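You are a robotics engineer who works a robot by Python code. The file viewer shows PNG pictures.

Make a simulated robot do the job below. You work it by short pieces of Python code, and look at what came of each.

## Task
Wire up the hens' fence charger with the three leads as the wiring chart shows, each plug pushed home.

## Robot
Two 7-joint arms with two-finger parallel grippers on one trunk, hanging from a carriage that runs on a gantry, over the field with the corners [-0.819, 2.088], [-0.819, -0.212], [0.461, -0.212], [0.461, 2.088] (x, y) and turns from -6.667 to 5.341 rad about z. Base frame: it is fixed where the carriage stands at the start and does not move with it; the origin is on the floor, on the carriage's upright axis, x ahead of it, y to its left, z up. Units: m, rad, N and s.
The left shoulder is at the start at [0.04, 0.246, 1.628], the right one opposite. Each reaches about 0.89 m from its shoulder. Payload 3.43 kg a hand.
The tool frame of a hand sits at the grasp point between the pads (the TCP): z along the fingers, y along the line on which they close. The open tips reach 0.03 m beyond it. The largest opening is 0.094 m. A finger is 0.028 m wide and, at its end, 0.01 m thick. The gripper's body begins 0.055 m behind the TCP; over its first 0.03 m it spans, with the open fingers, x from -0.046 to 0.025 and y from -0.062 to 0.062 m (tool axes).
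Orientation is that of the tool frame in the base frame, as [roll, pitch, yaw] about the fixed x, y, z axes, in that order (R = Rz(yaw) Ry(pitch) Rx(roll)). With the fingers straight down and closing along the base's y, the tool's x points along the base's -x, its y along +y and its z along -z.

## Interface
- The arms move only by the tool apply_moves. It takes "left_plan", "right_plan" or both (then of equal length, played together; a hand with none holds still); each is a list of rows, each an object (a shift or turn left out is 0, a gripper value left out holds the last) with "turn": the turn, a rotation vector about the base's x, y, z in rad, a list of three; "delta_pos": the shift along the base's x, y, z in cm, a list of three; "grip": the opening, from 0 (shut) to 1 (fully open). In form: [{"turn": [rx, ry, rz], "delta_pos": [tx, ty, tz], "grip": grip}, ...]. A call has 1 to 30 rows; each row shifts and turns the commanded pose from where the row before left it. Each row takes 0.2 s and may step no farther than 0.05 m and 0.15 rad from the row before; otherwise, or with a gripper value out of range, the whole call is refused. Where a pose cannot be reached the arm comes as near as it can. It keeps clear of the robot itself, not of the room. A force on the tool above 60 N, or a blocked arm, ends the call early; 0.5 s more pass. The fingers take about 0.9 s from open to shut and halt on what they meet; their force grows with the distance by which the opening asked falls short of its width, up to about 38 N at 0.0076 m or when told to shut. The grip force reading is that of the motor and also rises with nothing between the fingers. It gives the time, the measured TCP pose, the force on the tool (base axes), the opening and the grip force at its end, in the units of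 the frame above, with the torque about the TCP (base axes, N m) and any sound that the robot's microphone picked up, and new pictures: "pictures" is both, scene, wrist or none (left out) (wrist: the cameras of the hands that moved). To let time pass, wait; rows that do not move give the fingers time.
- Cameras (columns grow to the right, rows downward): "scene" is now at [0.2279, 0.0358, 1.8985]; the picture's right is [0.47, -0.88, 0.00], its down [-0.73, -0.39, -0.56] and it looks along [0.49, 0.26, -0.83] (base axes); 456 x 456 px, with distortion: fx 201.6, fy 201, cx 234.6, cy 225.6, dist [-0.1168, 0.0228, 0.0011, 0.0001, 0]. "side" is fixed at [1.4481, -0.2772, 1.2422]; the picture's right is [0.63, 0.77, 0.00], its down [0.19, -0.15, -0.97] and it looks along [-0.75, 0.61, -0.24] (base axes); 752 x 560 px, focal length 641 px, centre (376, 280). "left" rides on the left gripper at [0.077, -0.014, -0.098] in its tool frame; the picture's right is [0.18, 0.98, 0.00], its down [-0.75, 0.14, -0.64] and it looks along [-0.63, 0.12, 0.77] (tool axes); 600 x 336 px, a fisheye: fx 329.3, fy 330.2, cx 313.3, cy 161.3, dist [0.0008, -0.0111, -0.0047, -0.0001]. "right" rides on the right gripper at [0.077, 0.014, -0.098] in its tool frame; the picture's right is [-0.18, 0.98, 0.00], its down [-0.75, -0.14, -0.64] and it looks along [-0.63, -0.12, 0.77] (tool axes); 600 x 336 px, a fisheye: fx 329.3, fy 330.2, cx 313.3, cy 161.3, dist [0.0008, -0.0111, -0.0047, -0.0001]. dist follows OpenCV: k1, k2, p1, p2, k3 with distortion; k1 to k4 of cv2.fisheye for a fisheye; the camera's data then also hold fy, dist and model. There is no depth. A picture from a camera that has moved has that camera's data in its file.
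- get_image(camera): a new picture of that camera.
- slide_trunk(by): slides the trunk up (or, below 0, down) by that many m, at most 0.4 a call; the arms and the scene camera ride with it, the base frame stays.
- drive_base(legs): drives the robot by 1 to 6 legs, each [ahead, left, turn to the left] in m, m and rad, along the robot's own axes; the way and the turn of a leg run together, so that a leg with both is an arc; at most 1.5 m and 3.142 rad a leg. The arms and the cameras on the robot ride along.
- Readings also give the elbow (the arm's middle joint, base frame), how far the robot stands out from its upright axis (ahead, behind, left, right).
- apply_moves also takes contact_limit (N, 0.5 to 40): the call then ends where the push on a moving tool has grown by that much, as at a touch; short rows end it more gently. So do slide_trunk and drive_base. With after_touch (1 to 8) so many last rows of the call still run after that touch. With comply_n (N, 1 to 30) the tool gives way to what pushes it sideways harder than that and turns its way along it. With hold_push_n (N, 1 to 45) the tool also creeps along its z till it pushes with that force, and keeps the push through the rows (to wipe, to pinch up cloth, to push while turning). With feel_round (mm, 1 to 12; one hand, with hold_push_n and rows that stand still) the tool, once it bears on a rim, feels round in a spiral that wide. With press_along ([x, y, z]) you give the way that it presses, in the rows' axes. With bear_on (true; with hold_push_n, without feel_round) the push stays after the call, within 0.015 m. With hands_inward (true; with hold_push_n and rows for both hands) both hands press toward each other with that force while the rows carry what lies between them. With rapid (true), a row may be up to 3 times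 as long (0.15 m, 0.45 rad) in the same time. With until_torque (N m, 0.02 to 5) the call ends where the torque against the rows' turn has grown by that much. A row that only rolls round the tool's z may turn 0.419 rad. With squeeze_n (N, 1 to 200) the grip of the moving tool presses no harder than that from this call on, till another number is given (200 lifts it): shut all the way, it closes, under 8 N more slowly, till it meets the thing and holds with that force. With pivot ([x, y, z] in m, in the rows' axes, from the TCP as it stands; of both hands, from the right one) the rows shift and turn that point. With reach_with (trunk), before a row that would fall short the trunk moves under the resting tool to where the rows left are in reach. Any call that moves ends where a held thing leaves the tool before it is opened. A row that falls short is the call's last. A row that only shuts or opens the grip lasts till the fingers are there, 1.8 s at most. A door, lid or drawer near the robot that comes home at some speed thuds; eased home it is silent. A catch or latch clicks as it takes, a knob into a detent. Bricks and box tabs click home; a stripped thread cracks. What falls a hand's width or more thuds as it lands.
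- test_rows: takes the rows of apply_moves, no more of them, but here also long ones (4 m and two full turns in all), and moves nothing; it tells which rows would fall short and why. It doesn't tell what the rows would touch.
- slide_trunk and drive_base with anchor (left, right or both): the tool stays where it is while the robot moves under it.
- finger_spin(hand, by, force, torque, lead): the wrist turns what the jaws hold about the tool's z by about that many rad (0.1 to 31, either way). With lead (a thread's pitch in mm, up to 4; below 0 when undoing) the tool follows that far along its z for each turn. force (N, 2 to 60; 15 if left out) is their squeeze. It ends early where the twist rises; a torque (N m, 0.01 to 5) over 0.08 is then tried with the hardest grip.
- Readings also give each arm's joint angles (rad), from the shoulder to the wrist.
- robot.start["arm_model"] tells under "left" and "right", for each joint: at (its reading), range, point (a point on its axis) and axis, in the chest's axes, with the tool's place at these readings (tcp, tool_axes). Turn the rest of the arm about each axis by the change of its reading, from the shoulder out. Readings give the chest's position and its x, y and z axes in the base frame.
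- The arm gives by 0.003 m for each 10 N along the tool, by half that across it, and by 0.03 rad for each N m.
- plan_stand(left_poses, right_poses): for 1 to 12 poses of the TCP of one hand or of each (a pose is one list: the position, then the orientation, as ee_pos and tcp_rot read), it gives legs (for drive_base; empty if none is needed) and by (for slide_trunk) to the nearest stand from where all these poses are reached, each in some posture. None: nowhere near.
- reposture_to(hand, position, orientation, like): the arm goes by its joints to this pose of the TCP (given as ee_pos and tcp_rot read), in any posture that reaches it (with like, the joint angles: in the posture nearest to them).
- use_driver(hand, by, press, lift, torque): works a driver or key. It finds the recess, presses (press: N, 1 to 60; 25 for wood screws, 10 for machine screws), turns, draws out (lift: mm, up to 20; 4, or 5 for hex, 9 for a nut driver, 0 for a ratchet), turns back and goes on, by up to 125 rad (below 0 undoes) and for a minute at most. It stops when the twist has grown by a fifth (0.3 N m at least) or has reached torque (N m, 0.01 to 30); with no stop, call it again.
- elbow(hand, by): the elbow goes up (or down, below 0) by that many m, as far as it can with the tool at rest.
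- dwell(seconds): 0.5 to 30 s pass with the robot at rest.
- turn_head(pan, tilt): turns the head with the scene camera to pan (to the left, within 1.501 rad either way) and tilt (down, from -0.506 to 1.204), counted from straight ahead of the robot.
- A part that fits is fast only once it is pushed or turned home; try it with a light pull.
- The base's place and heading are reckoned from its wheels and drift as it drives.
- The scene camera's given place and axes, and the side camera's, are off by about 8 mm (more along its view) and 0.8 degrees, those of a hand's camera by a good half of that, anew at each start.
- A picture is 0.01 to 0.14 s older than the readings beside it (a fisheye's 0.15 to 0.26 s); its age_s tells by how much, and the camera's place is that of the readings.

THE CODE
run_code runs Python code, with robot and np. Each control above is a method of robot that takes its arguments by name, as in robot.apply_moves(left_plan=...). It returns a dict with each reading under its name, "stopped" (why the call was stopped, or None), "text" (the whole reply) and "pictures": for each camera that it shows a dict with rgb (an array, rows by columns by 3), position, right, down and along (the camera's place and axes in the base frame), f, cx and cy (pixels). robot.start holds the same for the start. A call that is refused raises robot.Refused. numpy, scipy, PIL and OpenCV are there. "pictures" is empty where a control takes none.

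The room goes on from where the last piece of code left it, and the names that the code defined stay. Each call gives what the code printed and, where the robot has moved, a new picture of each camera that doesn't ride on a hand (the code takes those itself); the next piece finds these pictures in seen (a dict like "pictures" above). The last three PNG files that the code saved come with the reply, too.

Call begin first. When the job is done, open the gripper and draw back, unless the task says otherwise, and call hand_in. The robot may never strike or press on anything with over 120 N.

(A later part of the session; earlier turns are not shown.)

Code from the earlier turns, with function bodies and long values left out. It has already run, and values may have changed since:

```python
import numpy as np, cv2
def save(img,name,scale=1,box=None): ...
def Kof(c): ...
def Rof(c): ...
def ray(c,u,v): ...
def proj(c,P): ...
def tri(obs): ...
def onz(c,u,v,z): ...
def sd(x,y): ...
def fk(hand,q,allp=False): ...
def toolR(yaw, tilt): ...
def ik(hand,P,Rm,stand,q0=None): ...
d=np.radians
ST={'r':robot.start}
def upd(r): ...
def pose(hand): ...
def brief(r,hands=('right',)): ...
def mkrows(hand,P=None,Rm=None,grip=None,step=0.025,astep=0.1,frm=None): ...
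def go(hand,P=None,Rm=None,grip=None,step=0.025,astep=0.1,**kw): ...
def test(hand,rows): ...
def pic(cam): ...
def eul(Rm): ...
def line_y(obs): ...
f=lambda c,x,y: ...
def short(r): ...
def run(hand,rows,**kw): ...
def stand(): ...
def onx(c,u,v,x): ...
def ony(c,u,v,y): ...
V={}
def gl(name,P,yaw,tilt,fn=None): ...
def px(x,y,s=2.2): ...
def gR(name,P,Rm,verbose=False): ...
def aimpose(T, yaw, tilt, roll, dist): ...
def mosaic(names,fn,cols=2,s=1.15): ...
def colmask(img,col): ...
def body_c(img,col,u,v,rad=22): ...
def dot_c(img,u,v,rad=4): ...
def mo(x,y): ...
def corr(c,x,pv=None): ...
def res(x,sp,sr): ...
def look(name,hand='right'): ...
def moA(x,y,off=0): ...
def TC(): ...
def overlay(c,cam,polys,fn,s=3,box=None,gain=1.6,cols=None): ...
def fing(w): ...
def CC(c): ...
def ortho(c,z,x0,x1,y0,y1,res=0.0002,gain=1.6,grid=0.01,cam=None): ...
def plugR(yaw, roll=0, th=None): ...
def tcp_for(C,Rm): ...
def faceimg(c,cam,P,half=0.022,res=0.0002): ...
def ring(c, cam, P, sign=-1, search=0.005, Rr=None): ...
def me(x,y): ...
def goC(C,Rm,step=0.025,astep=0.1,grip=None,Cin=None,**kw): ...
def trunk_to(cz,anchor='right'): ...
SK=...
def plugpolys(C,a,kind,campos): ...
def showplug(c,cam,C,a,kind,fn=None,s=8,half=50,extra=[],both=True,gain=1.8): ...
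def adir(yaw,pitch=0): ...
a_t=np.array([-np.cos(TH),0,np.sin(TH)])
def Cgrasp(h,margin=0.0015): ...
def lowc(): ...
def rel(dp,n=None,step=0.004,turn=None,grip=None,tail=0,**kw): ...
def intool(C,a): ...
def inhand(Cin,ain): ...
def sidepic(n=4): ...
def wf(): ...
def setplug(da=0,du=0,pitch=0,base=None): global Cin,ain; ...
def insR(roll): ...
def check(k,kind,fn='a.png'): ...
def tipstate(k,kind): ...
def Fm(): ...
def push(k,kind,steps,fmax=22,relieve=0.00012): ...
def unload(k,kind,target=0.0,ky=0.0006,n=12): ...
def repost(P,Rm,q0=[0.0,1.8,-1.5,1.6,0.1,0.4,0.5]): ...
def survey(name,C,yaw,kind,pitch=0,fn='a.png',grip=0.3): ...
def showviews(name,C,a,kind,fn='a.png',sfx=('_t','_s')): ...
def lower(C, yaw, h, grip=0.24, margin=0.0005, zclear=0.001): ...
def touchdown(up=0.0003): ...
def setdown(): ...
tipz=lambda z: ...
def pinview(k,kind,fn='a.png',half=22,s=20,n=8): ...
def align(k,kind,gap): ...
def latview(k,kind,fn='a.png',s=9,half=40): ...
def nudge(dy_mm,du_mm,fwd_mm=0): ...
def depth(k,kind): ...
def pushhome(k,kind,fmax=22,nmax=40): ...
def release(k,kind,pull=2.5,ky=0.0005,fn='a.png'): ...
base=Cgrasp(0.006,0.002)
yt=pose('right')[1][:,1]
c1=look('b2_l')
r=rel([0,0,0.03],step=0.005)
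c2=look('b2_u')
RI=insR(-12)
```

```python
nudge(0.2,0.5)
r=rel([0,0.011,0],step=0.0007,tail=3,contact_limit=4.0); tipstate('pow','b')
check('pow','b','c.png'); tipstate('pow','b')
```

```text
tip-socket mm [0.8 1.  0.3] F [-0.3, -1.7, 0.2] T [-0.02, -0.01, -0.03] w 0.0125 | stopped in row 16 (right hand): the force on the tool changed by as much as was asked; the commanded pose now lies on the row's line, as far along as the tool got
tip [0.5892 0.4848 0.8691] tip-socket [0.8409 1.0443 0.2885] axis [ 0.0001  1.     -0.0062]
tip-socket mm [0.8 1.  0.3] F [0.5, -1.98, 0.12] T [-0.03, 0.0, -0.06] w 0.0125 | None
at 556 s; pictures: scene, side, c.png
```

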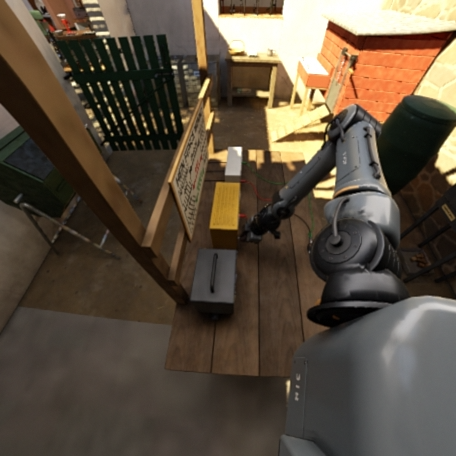

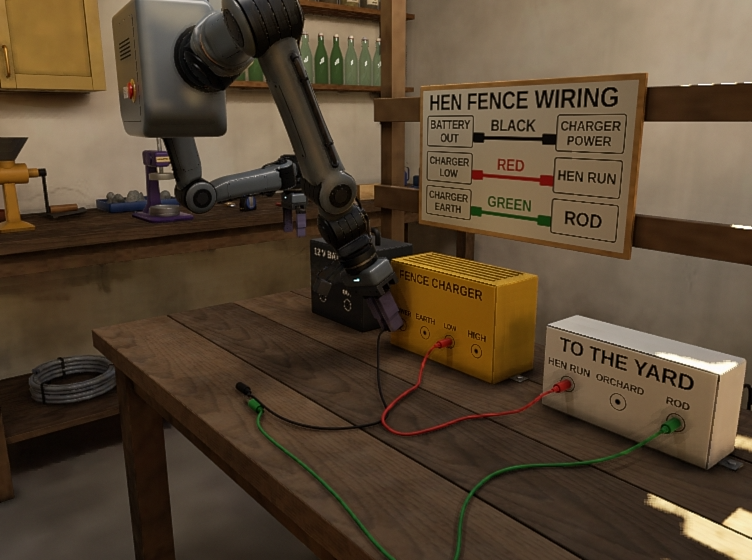

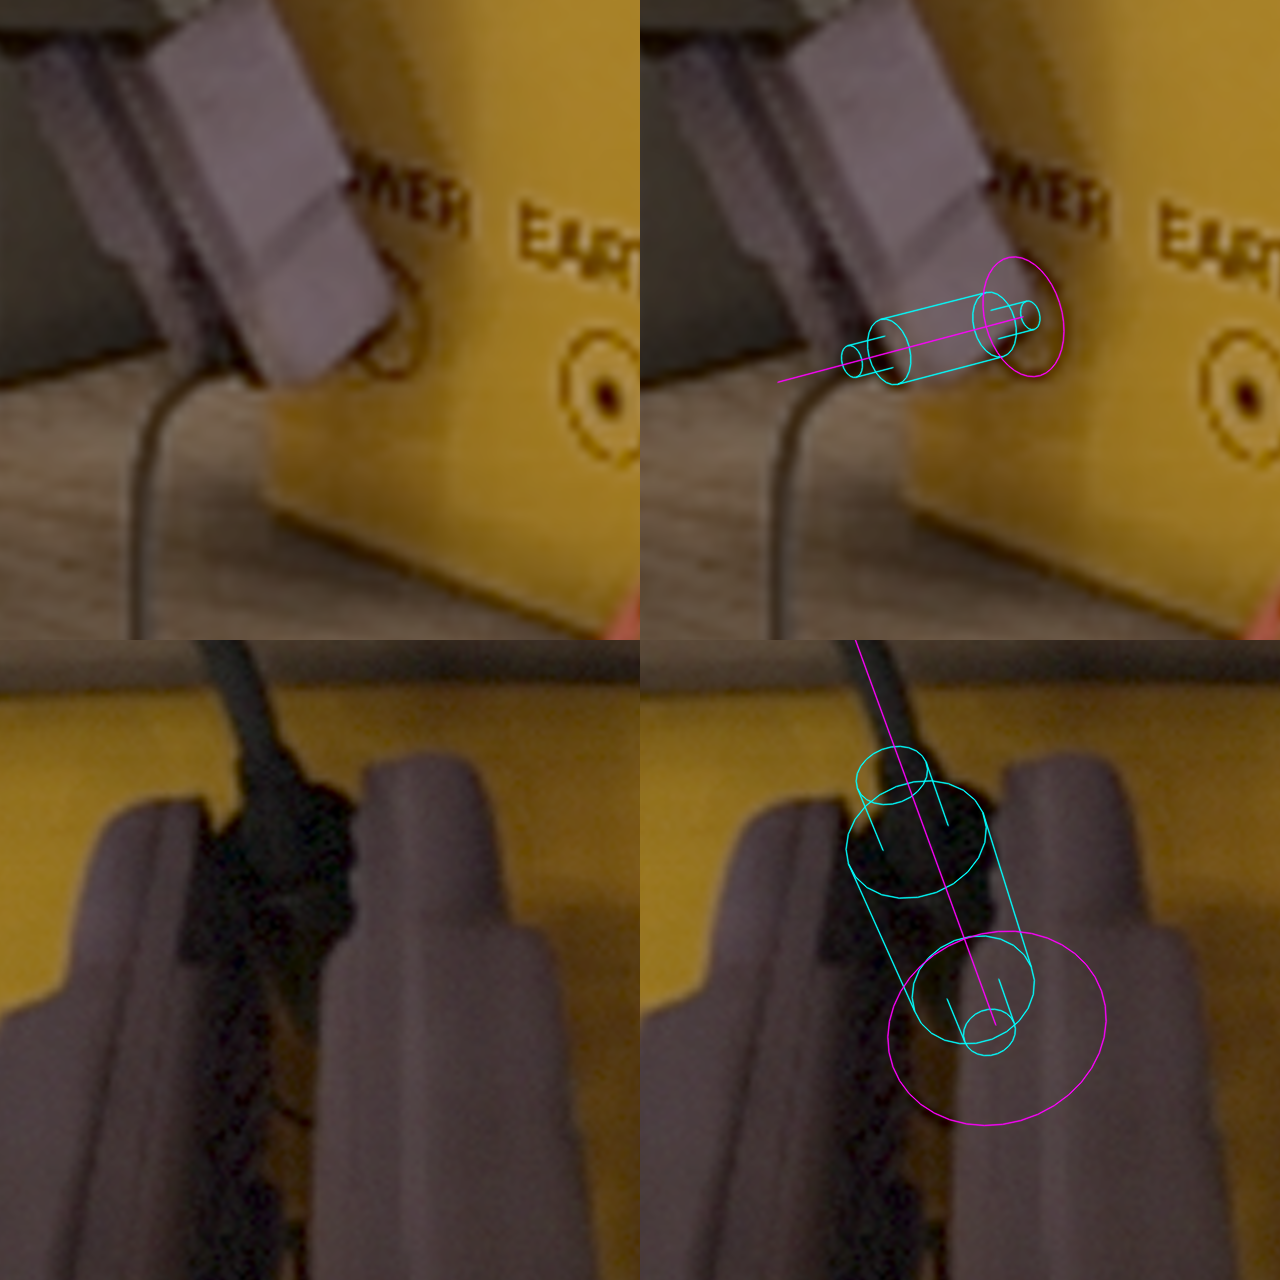

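```python
push('pow','b',[0.001]*12,fmax=11,relieve=0.00009)
latview('pow','b','a.png',s=8)
```

```text
tip-socket mm [0.8 1.  0.3] F [0.15, -1.86, 0.22] T [-0.08, 0.02, 0.02] w 0.0125 | None
tip-socket mm [0.9 1.1 0.4] F [0.47, -2.81, -1.17] T [-0.15, -0.01, -0.04] w 0.0125 | None
tip-socket mm [0.9 1.3 0.3] F [0.37, -4.88, 0.72] T [-0.07, 0.01, 0.0] w 0.0125 | None
tip-socket mm [ 0.5  2.7 -0.2] F [0.28, -5.25, 1.26] T [-0.09, -0.03, -0.02] w 0.0125 | None
tip-socket mm [ 0.5  2.7 -0.2] F [0.42, -5.13, 1.47] T [-0.08, -0.01, -0.07] w 0.0125 | None
tip-socket mm [ 0.5  2.8 -0.3] F [-0.19, -5.51, 1.38] T [-0.12, -0.02, -0.05] w 0.0125 | None
tip-socket mm [0.2 4.  1. ] F [0.06, -8.0, 2.32] T [-0.13, -0.04, -0.08] w 0.0125 | None
tip-socket mm [0.1 4.1 0.9] F [-0.04, -8.67, 2.07] T [-0.16, -0.02, -0.04] w 0.0125 | None
tip-socket mm [ 0.5  3.3 -0.3] F [0.63, -9.17, 0.1] T [-0.23, 0.0, -0.05] w 0.0125 | None
tip-socket mm [ 0.5  3.3 -0.3] F [0.16, -8.93, 0.55] T [-0.22, -0.02, -0.09] w 0.0125 | None
tip-socket mm [ 0.4  3.5 -0.4] F [0.64, -10.09, 0.62] T [-0.24, -0.02, -0.1] w 0.0125 | None
tip-socket mm [0.6 2.6 0.8] F [0.5, -11.22, 0.89] T [-0.26, -0.02, -0.1] w 0.0125 | None
socket by camera pose, tool frame rel. plug axis mm (y,u): 0.1 0.3 mm/px 0.51
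at 569 s; pictures: scene, side, a.png
```

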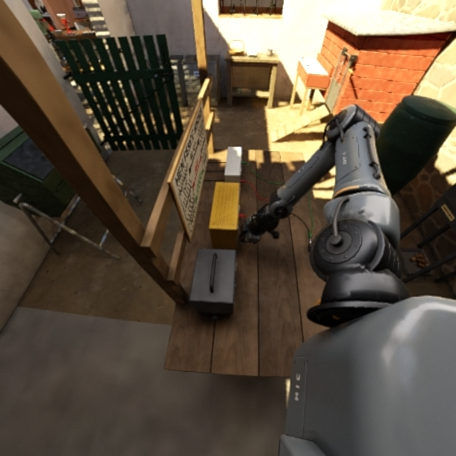

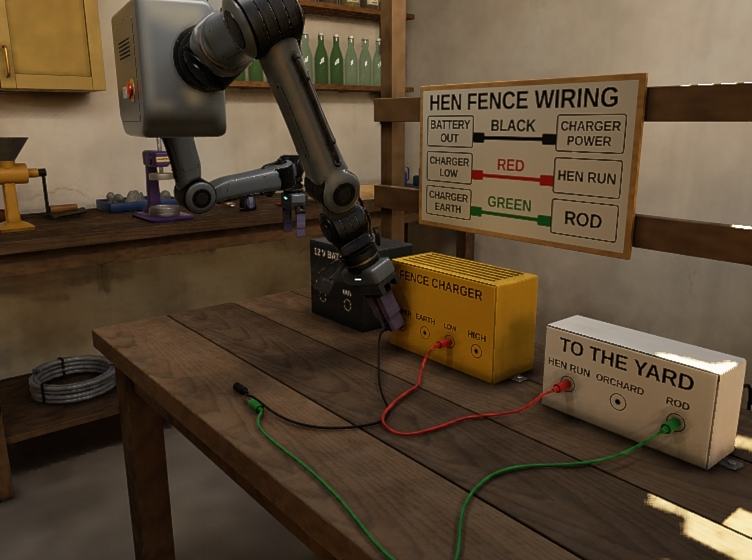

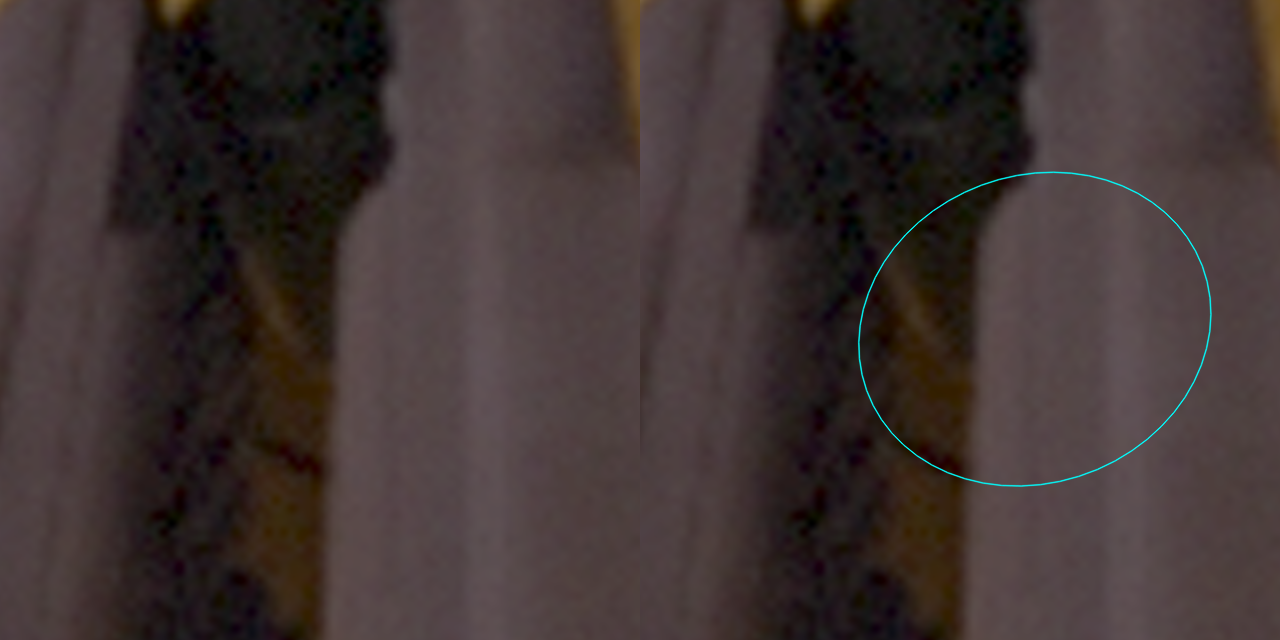

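```python
def pushb(k,fmax=22,n=20,s_=0.001):
    snap=False
    for i in range(n):
        F=Fm(); lat=np.array([F[0],0,F[2]]); lat=np.clip(np.where(np.abs(lat)>1.5,lat,0)*0.00008,-0.0006,0.0006)
        r=rel(lat+[0,s_,0],step=0.001,tail=3,contact_limit=15); tipstate(k,'b')
        snap|='heard' in r['text']; F=Fm()
        if r['stopped'] or short(r) or abs(F[1])>fmax or np.hypot(F[0],F[2])>10 or (snap and abs(F[1])>19): break
    return snap
print(pushb('pow')); check('pow','b')
```

```text
tip-socket mm [-0.3  8.  -0.1] F [0.17, -9.15, 2.61] T [-0.19, -0.01, -0.08] w 0.0125 | None
  >> heard: snap
tip-socket mm [ 0.8  8.  -0.1] F [0.02, -9.04, 0.66] T [-0.14, -0.03, -0.04] w 0.0125 | None
tip-socket mm [ 0.8  8.  -0. ] F [0.41, -8.96, 0.51] T [-0.25, -0.03, -0.06] w 0.0125 | None
tip-socket mm [ 0.8  8.1 -0.1] F [0.12, -10.89, 3.58] T [-0.19, -0.06, -0.1] w 0.0125 | None
tip-socket mm [ 0.9  8.1 -0.1] F [-0.02, -11.71, 1.23] T [-0.3, 0.02, -0.1] w 0.0125 | None
tip-socket mm [ 0.9  8.  -0.2] F [0.02, -12.62, 1.47] T [-0.33, 0.0, -0.07] w 0.0125 | None
tip-socket mm [ 0.8  8.2 -0.1] F [-1.16, -15.98, 3.49] T [-0.36, 0.05, -0.02] w 0.0125 | None
tip-socket mm [-0.5  8.2 -0.9] F [-0.13, -16.07, 3.16] T [-0.39, 0.03, -0.08] w 0.0125 | None
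tip-socket mm [-0.3  8.1 -1. ] F [-0.03, -17.89, 3.86] T [-0.39, 0.02, -0.1] w 0.0125 | None
tip-socket mm [-0.3  8.2 -0.9] F [0.11, -19.0, 3.79] T [-0.44, -0.02, -0.12] w 0.0125 | None
tip-socket mm [-0.3  8.2 -0.9] F [-0.6, -20.23, 1.99] T [-0.49, 0.02, -0.09] w 0.0125 | None
True
tip [0.5881 0.492  0.8679] tip-socket [-0.2648  8.2059 -0.9238] axis [ 0.0054  0.9995 -0.0322]
at 581 s; pictures: scene, side, a.png
```

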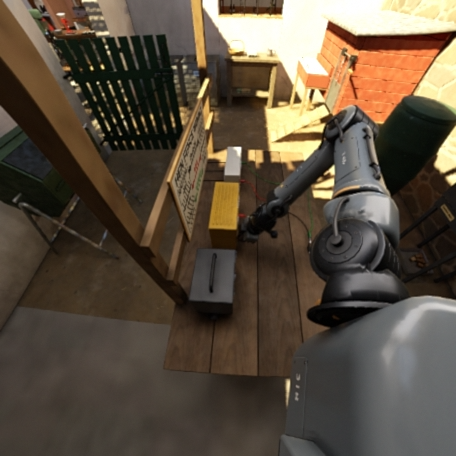

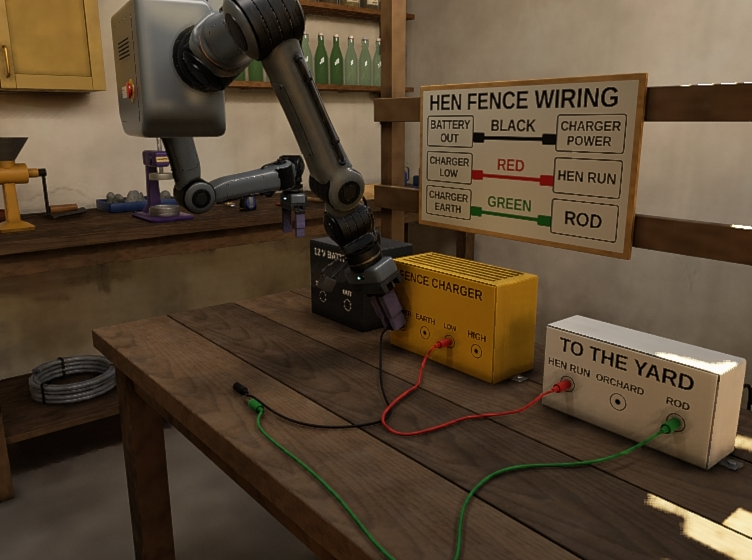

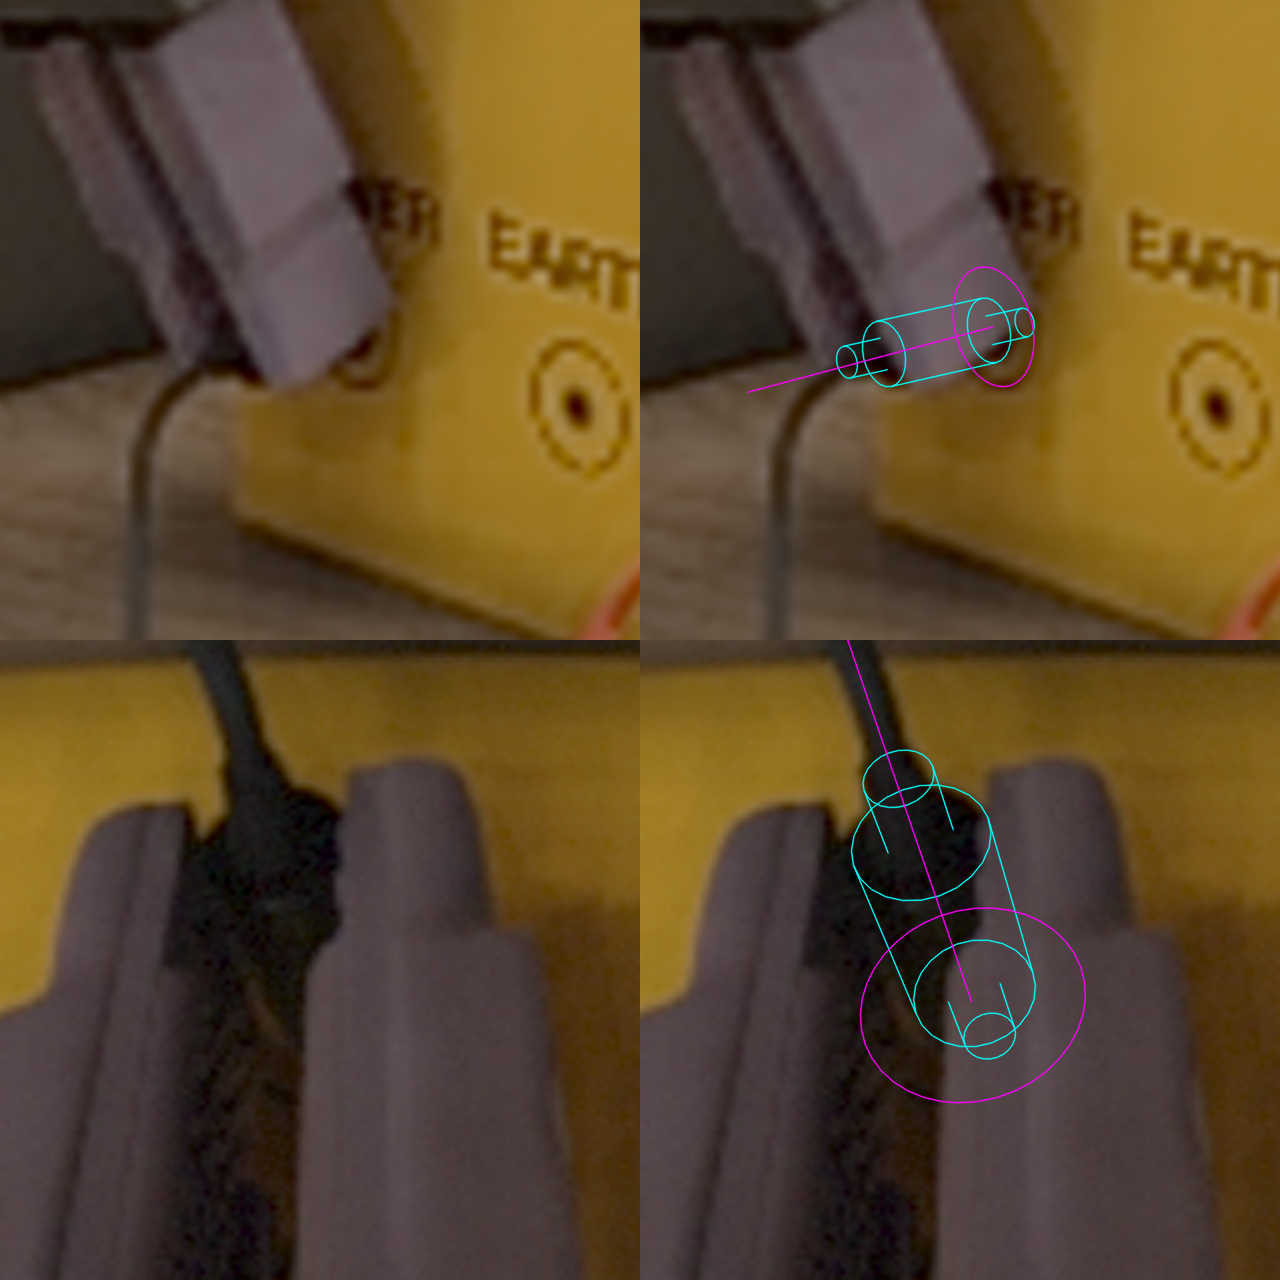

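```python
release('pow','b',pull=2.0,ky=0.0004)
```

```text
tip-socket mm [-0.2  8.2 -0.8] F [0.73, -11.91, -1.12] T [-0.48, -0.06, -0.13] w 0.0125 | None
tip-socket mm [-0.5  8.2 -0.8] F [1.58, -5.5, -3.62] T [-0.3, -0.01, -0.05] w 0.0125 | None
tip-socket mm [-0.5  8.2 -0.7] F [1.18, -3.67, -4.13] T [-0.29, 0.0, -0.07] w 0.0125 | None
tip-socket mm [0.4 7.8 0.4] F [1.96, -1.74, -3.26] T [-0.2, -0.06, -0.1] w 0.0125 | None
tip-socket mm [0.5 7.7 0.4] F [0.93, -1.74, -2.74] T [-0.19, 0.01, -0.08] w 0.0125 | None
tip-socket mm [0.4 7.7 0.3] F [0.97, -0.24, -3.17] T [-0.16, -0.01, -0.03] w 0.0125 | None
tip-socket mm [0.5 7.7 0.4] F [0.63, -0.18, -0.11] T [-0.02, 0.02, -0.04] w 0.0125 | None
pull
tip-socket mm [0.6 7.7 0.4] F [0.02, 1.42, -0.37] T [-0.04, -0.02, -0.03] w 0.0125 | None
rest
tip-socket mm [0.6 7.7 0.5] F [-0.49, 1.27, 0.44] T [0.04, 0.02, -0.05] w 0.0125 | None
tip-socket mm [0.6 7.7 0.4] F [-0.05, -1.54, 0.73] T [-0.06, 0.01, 0.0] w 0.0125 | None
tip-socket mm [0.5 7.7 0.4] F [0.35, -0.53, -0.08] T [-0.05, -0.02, -0.01] w 0.0125 | None
tip-socket mm [0.5 7.8 0.4] F [-0.14, -0.07, 0.34] T [0.01, 0.0, 0.01] w 0.0284 | None
tip-socket mm [-5.4 -6.4 29.4] F [1.4, 0.0, -0.3] T [-0.01, 0.0, 0.0] w 0.0284 | None
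at 597 s; pictures: scene, side, a.png
```

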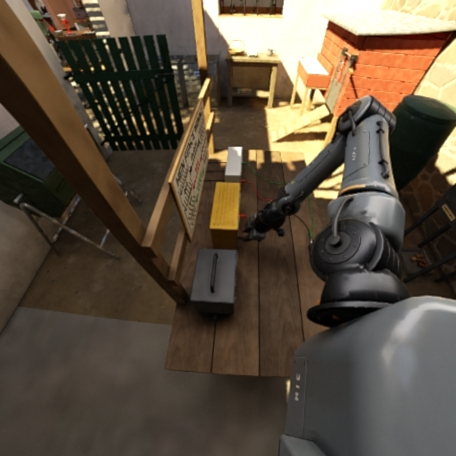

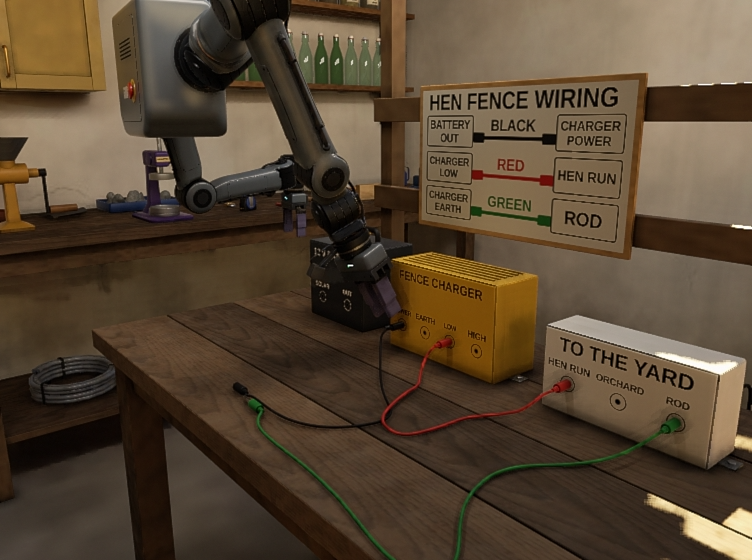

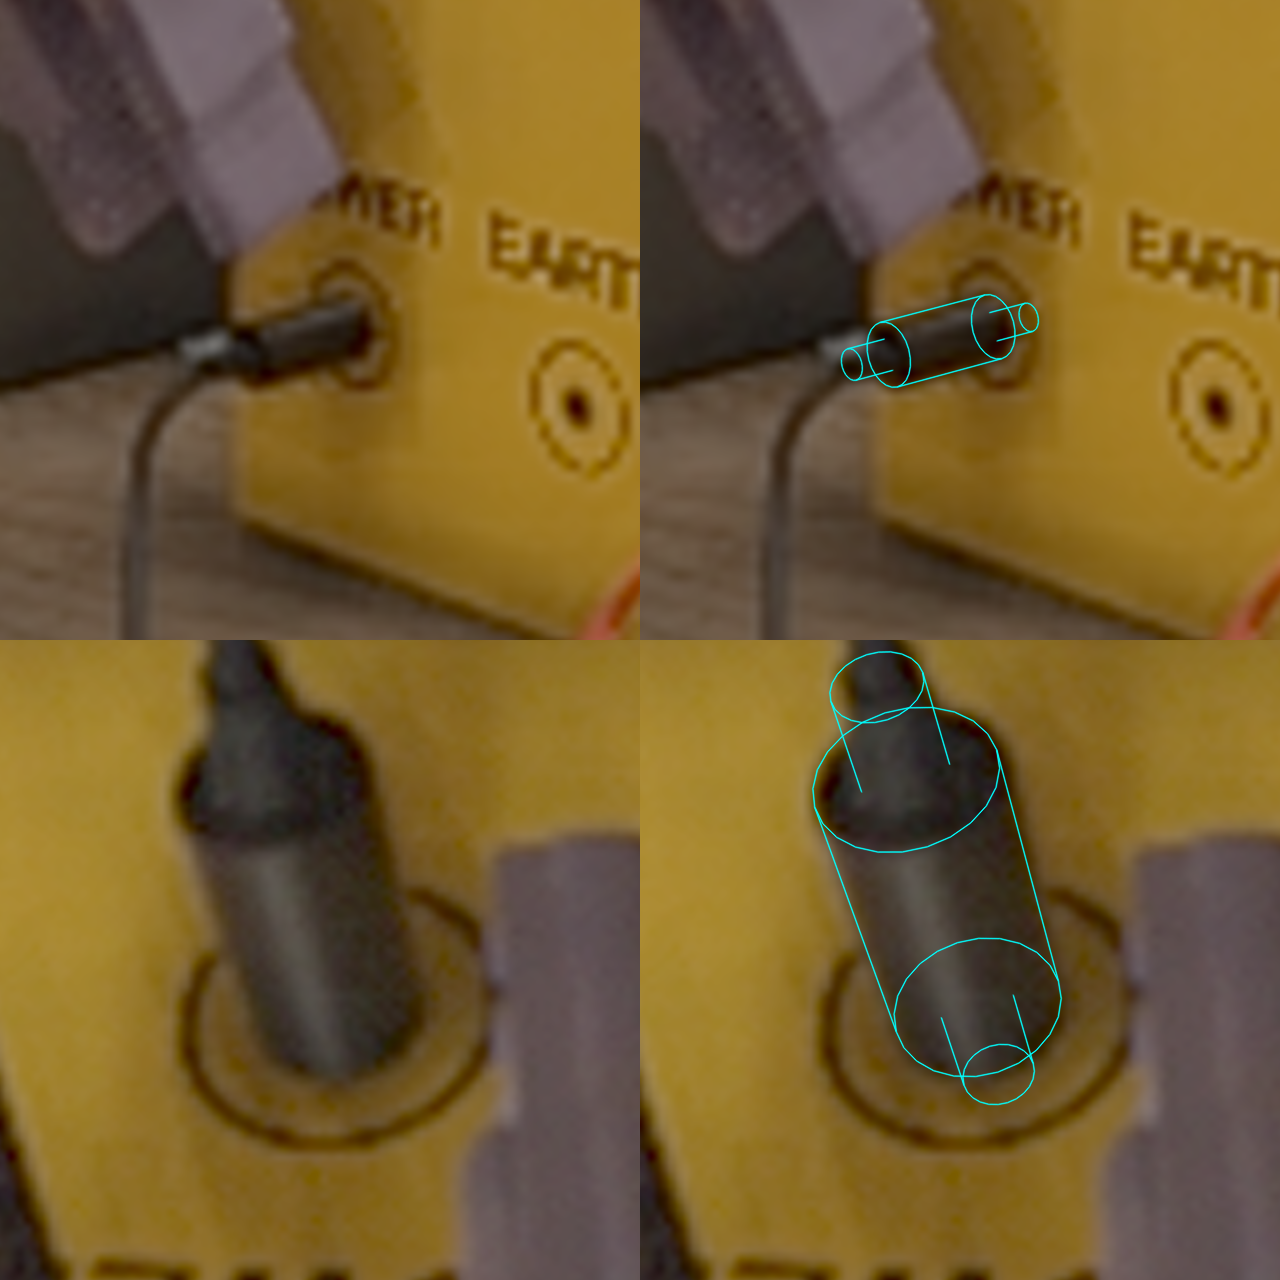

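```python
goC([0.59,0.36,0.96],plugR(95,-5)); run('right',[{'grip':1.0}])
repost([0.66,0.18,1.0],toolR(d(120),d(-18)),[0.0,2.0,-1.5,1.8,-0.2,0.2,0.9])
c=look('ov7'); save(np.clip(255*(c['rgb']/255.)**0.6,0,255),'b.png',2.2)
gR('ov8',[0.575,0.16,0.92],toolR(d(170),d(-15)))
save(ortho(V['ov8'],0.8265,0.50,0.68,0.09,0.23,0.0002,gain=2),'c.png')
```

```text
[-0.0039  2.1686 -1.5474  2.0158 -0.2591 -0.0468  0.8795] 8.549407768067403e-05 0.39707799098580576
right pos [0.6592, 0.1795, 0.9997] rot [-3.139, -0.31, -1.051] F [0.4, -0.8, 0.7] T [-0.01, -0.02, -0.02] w 0.0939 gf 0.0 q [0.016, 2.171, -1.559, 2.019, -0.264, -0.049, 0.874] elb [0.5481, 0.2539, 1.5285]
stopped: None clock 602.0
  >> stops so far: 4
at 605 s; pictures: scene, side, b.png, c.png
```

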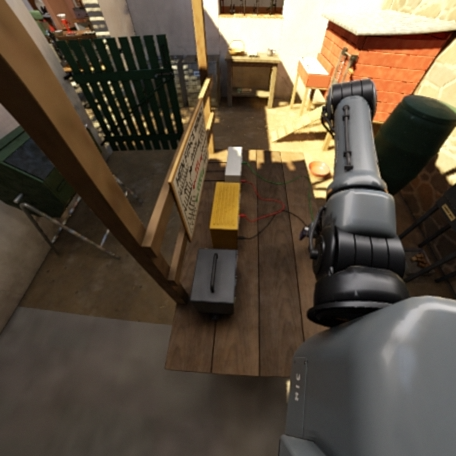

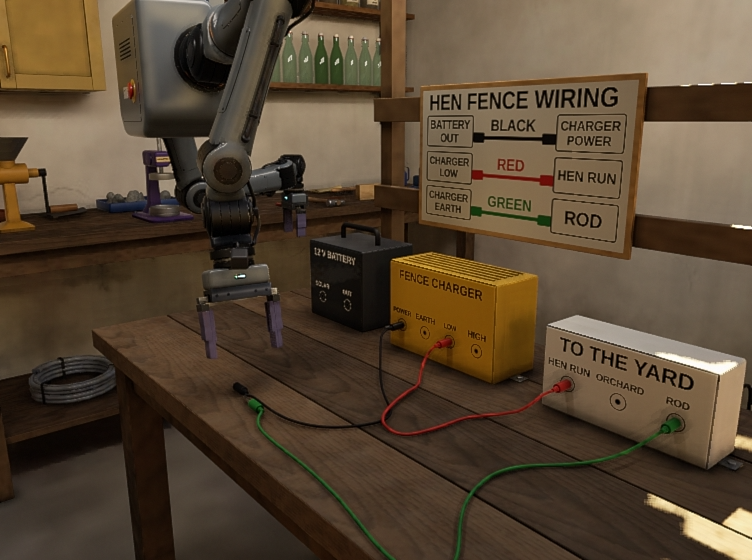

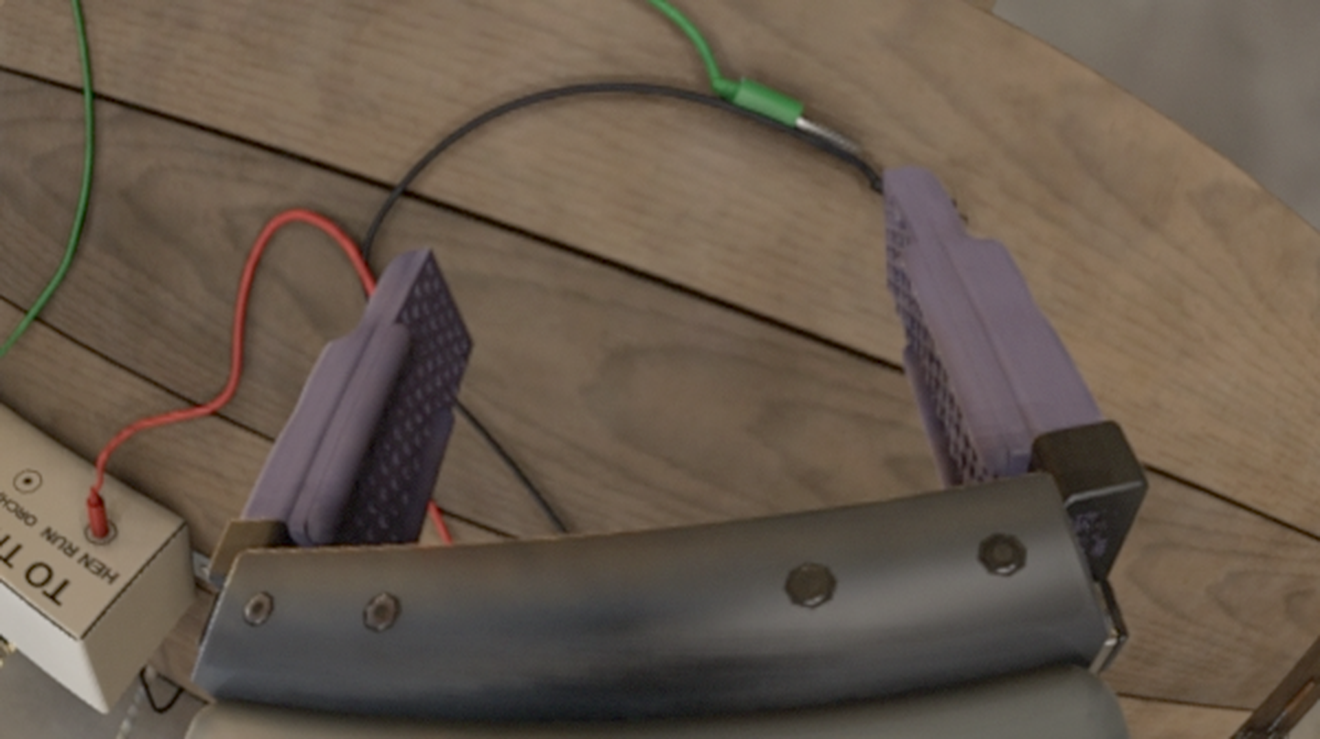

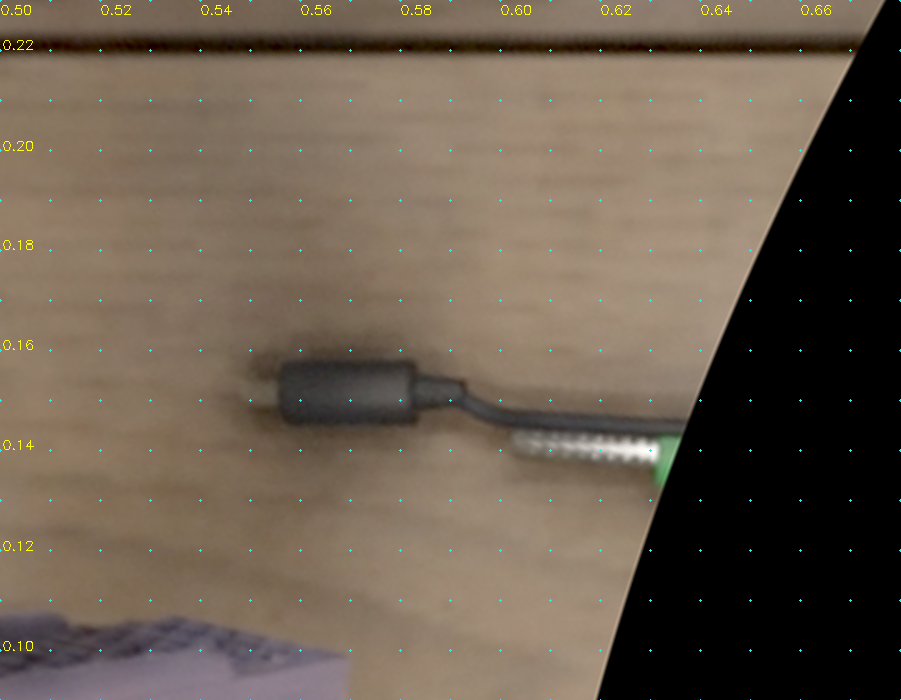

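```python
goC([0.57,0.152,0.87],plugR(180),grip=0.24)
base=lower([0.570,0.1520],180,0.0063,margin=0.002,zclear=0.001); base=Cgrasp(0.006,0.002); touchdown()
c1=look('b1_l'); showplug(c1,TC(),base,a_t,'b','a.png',s=6,half=50,gain=2.4); print(lowc(),Fm())
```

```text
low corner [0.5856 0.1513 0.8206] [0.0, 0.6, 0.3] None
touch [0.5848 0.1518 0.8195] [0.9, -0.2, -0.3] True
[0.5848 0.1518 0.8195] [-0.36  0.02  0.53]
[0.5848 0.1518 0.8195] [-0.33  0.27  0.17]
at 614 s; pictures: scene, side, a.png
```

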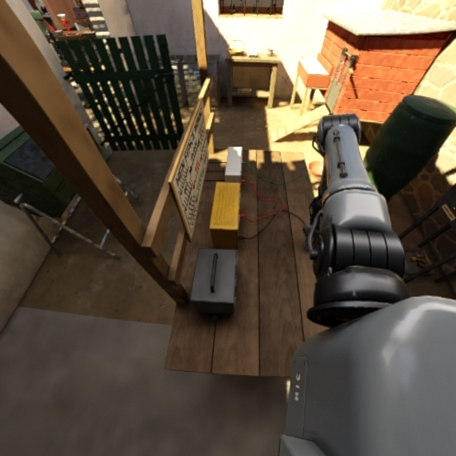

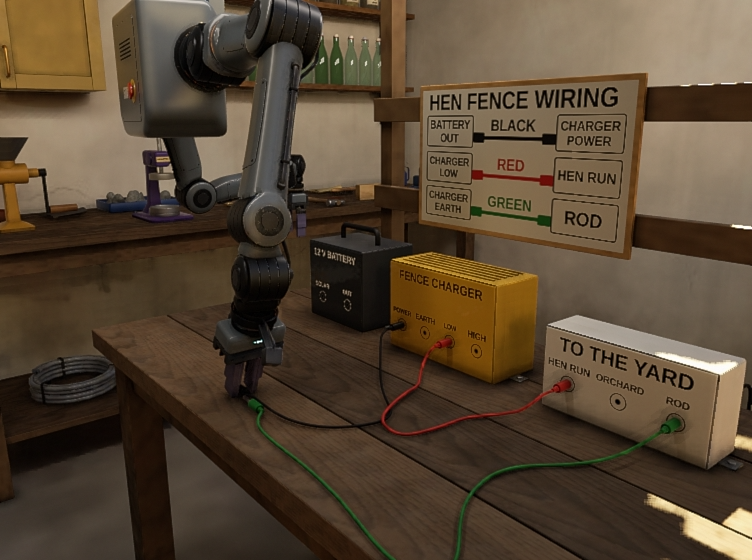

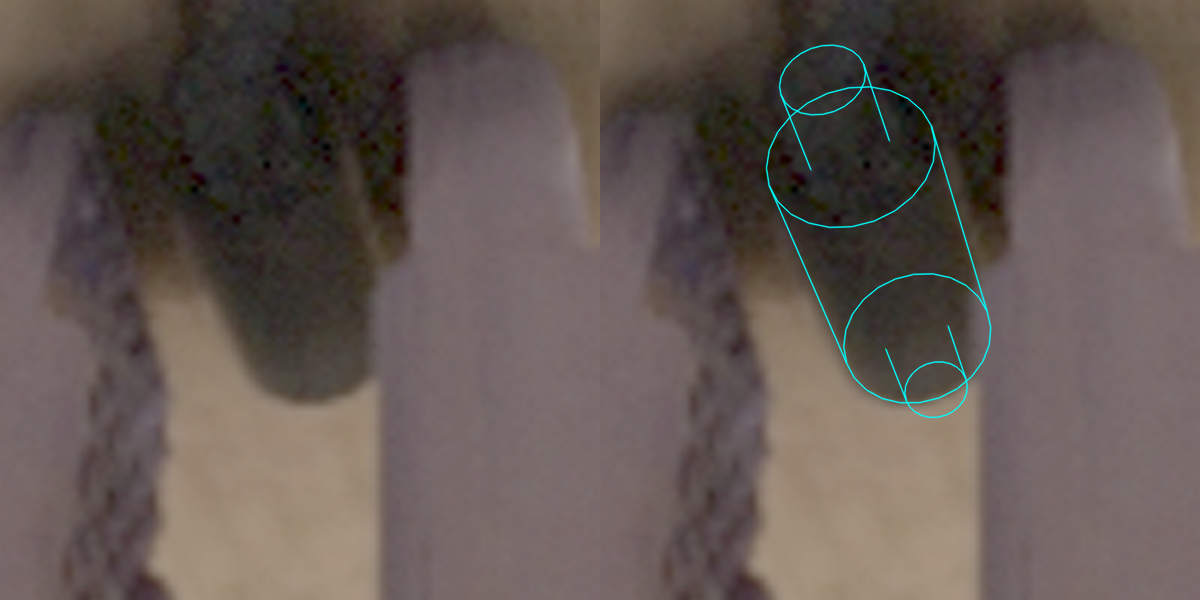

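```python
r=run('right',[{'grip':0.0}]); print(r['right_gripper_width'])
r=rel([0,0,0.012],step=0.004); c2=look('b1_u'); print(ST['r']['right_gripper_width'])
showplug(c2,TC(),base,a_t,'b','c.png',s=6,half=50,gain=2.4)
assert 0.011<ST['r']['right_gripper_width']<0.014
setplug(0,0,0,base)
goC([0.55,0.21,0.85],plugR(172),Cin=Cin,step=0.01,astep=0.06)
goC([0.48,0.30,0.89],plugR(135),Cin=Cin,step=0.012,astep=0.06)
trunk_to(1.46)
RI=insR(0)
goC([0.416,0.41,0.88],RI,Cin=Cin,step=0.012,astep=0.06)
SK['out']=np.array([0.415,0.4843,0.8688])
brief(goC(SK['out']-[0,0.022+0.014,0],RI,Cin=Cin,step=0.008)); upd(robot.dwell(seconds=0.6))
align('out','b',0.013)
latview('out','b','a.png',s=8); pinview('out','b','b.png')
```

```text
0.0125
0.0125
right pos [0.4152, 0.4351, 0.8931] rot [3.137, 0.4, -1.574] F [0.2, -0.1, 1.0] T [-0.03, -0.02, 0.0] w 0.0125 gf 37.9 q [0.162, 1.407, -1.583, 2.014, 0.283, -0.522, 1.26] elb [0.5804, 0.2627, 1.3736]
stopped: None clock 627.3
  >> right joints allow a turn about the tool's z of: [1.745, -4.189]
  >> stops so far: 4
tip-socket mm [  0.3 -13.3  -0.2] F [0.1, 0.2, -0.07] T [-0.02, -0.02, 0.01] w 0.0125 | None
socket by camera pose, tool frame rel. plug axis mm (y,u): 0.1 -0.8 mm/px 0.56
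normal [-0.3424  0.      0.9395]
at 630 s; pictures: scene, side, c.png, a.png, b.png
```

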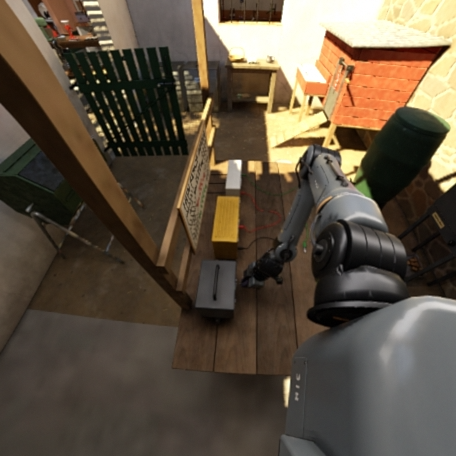

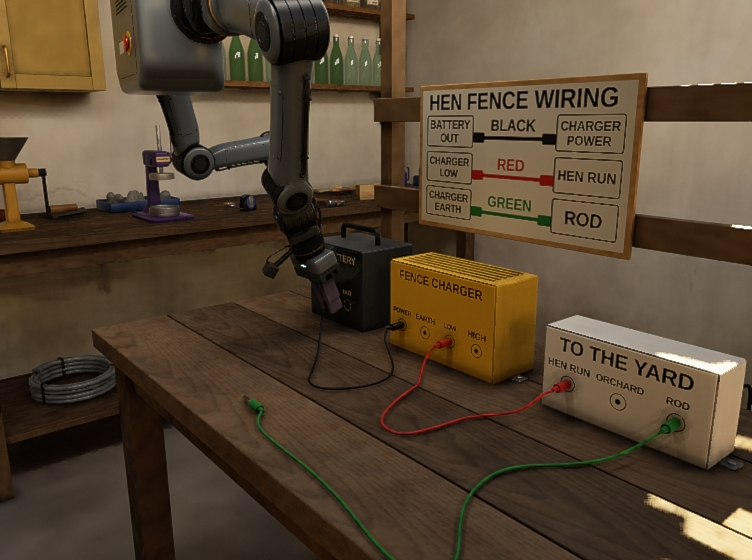

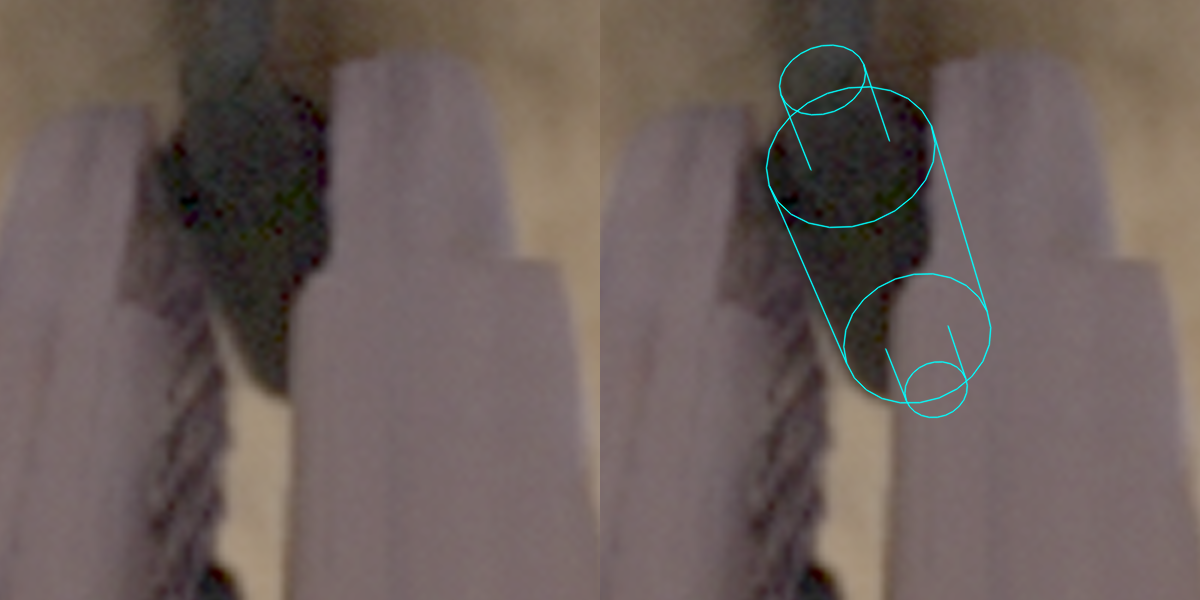

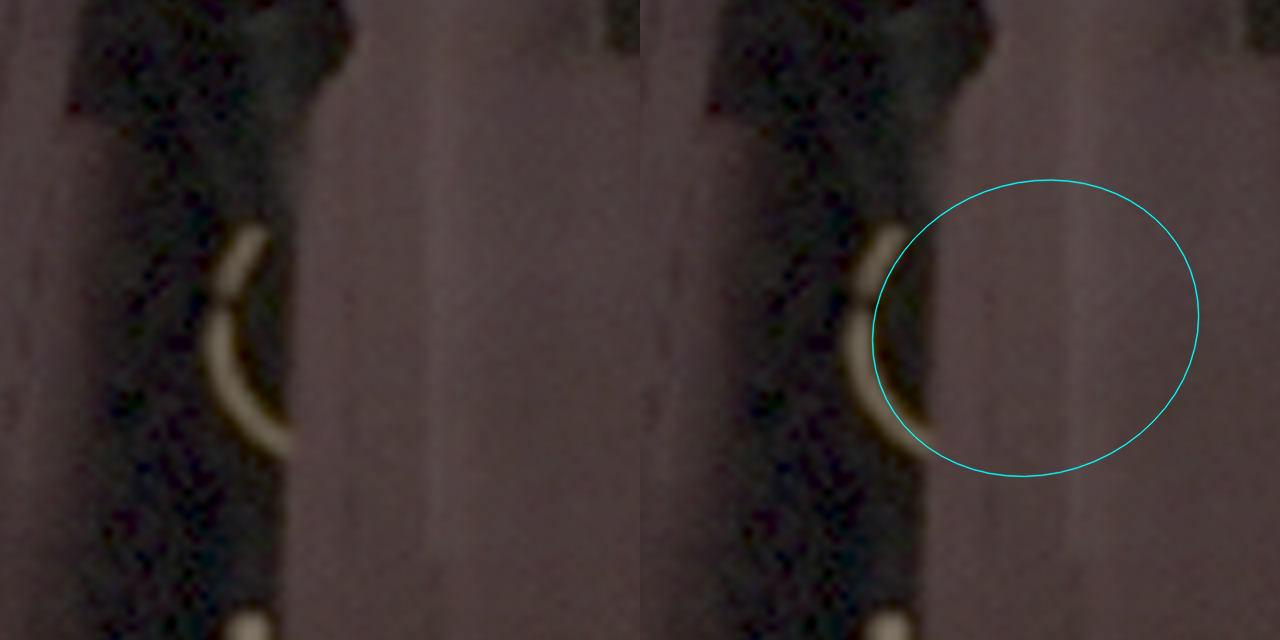

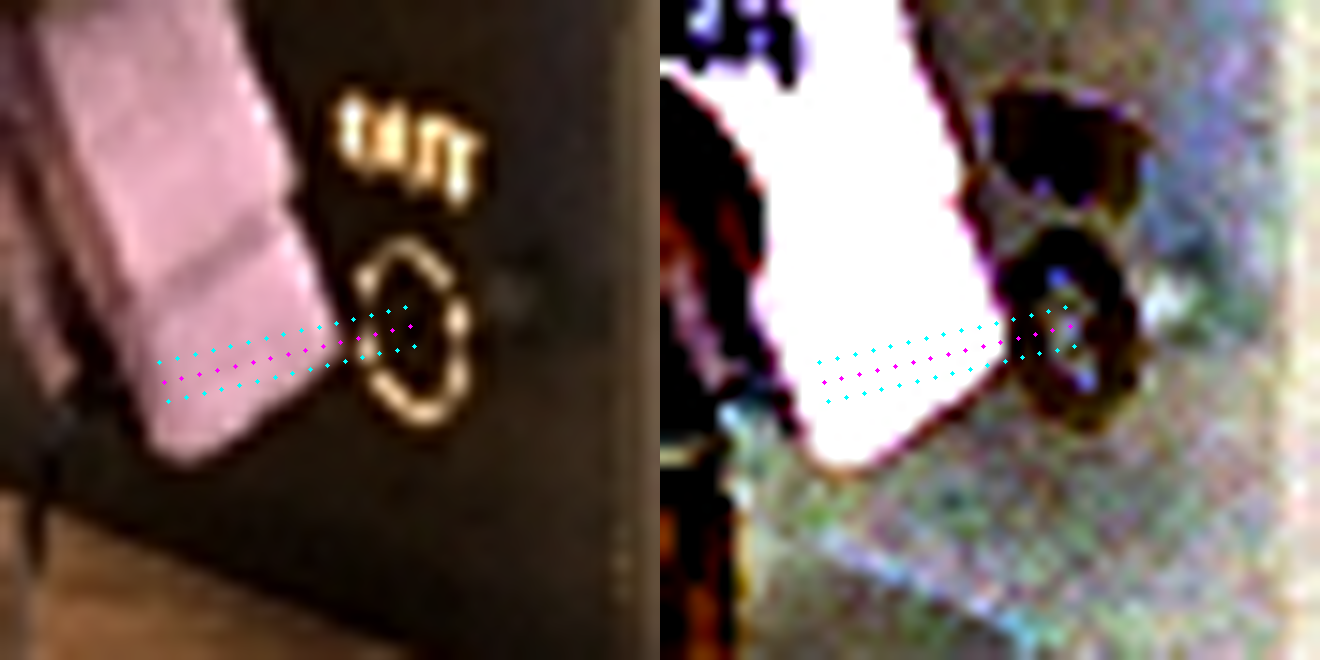

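```python
nudge(-0.9,0.2,7); latview('out','b','a.png',s=8); tipstate('out','b')
```

```text
socket by camera pose, tool frame rel. plug axis mm (y,u): 2.4 -1.3 mm/px 0.54
tip-socket mm [ 1.4 -6.2  0.6] F [0.17, -0.17, -0.46] T [0.01, 0.0, 0.01] w 0.0125 | None
at 632 s; pictures: scene, side, a.png
```

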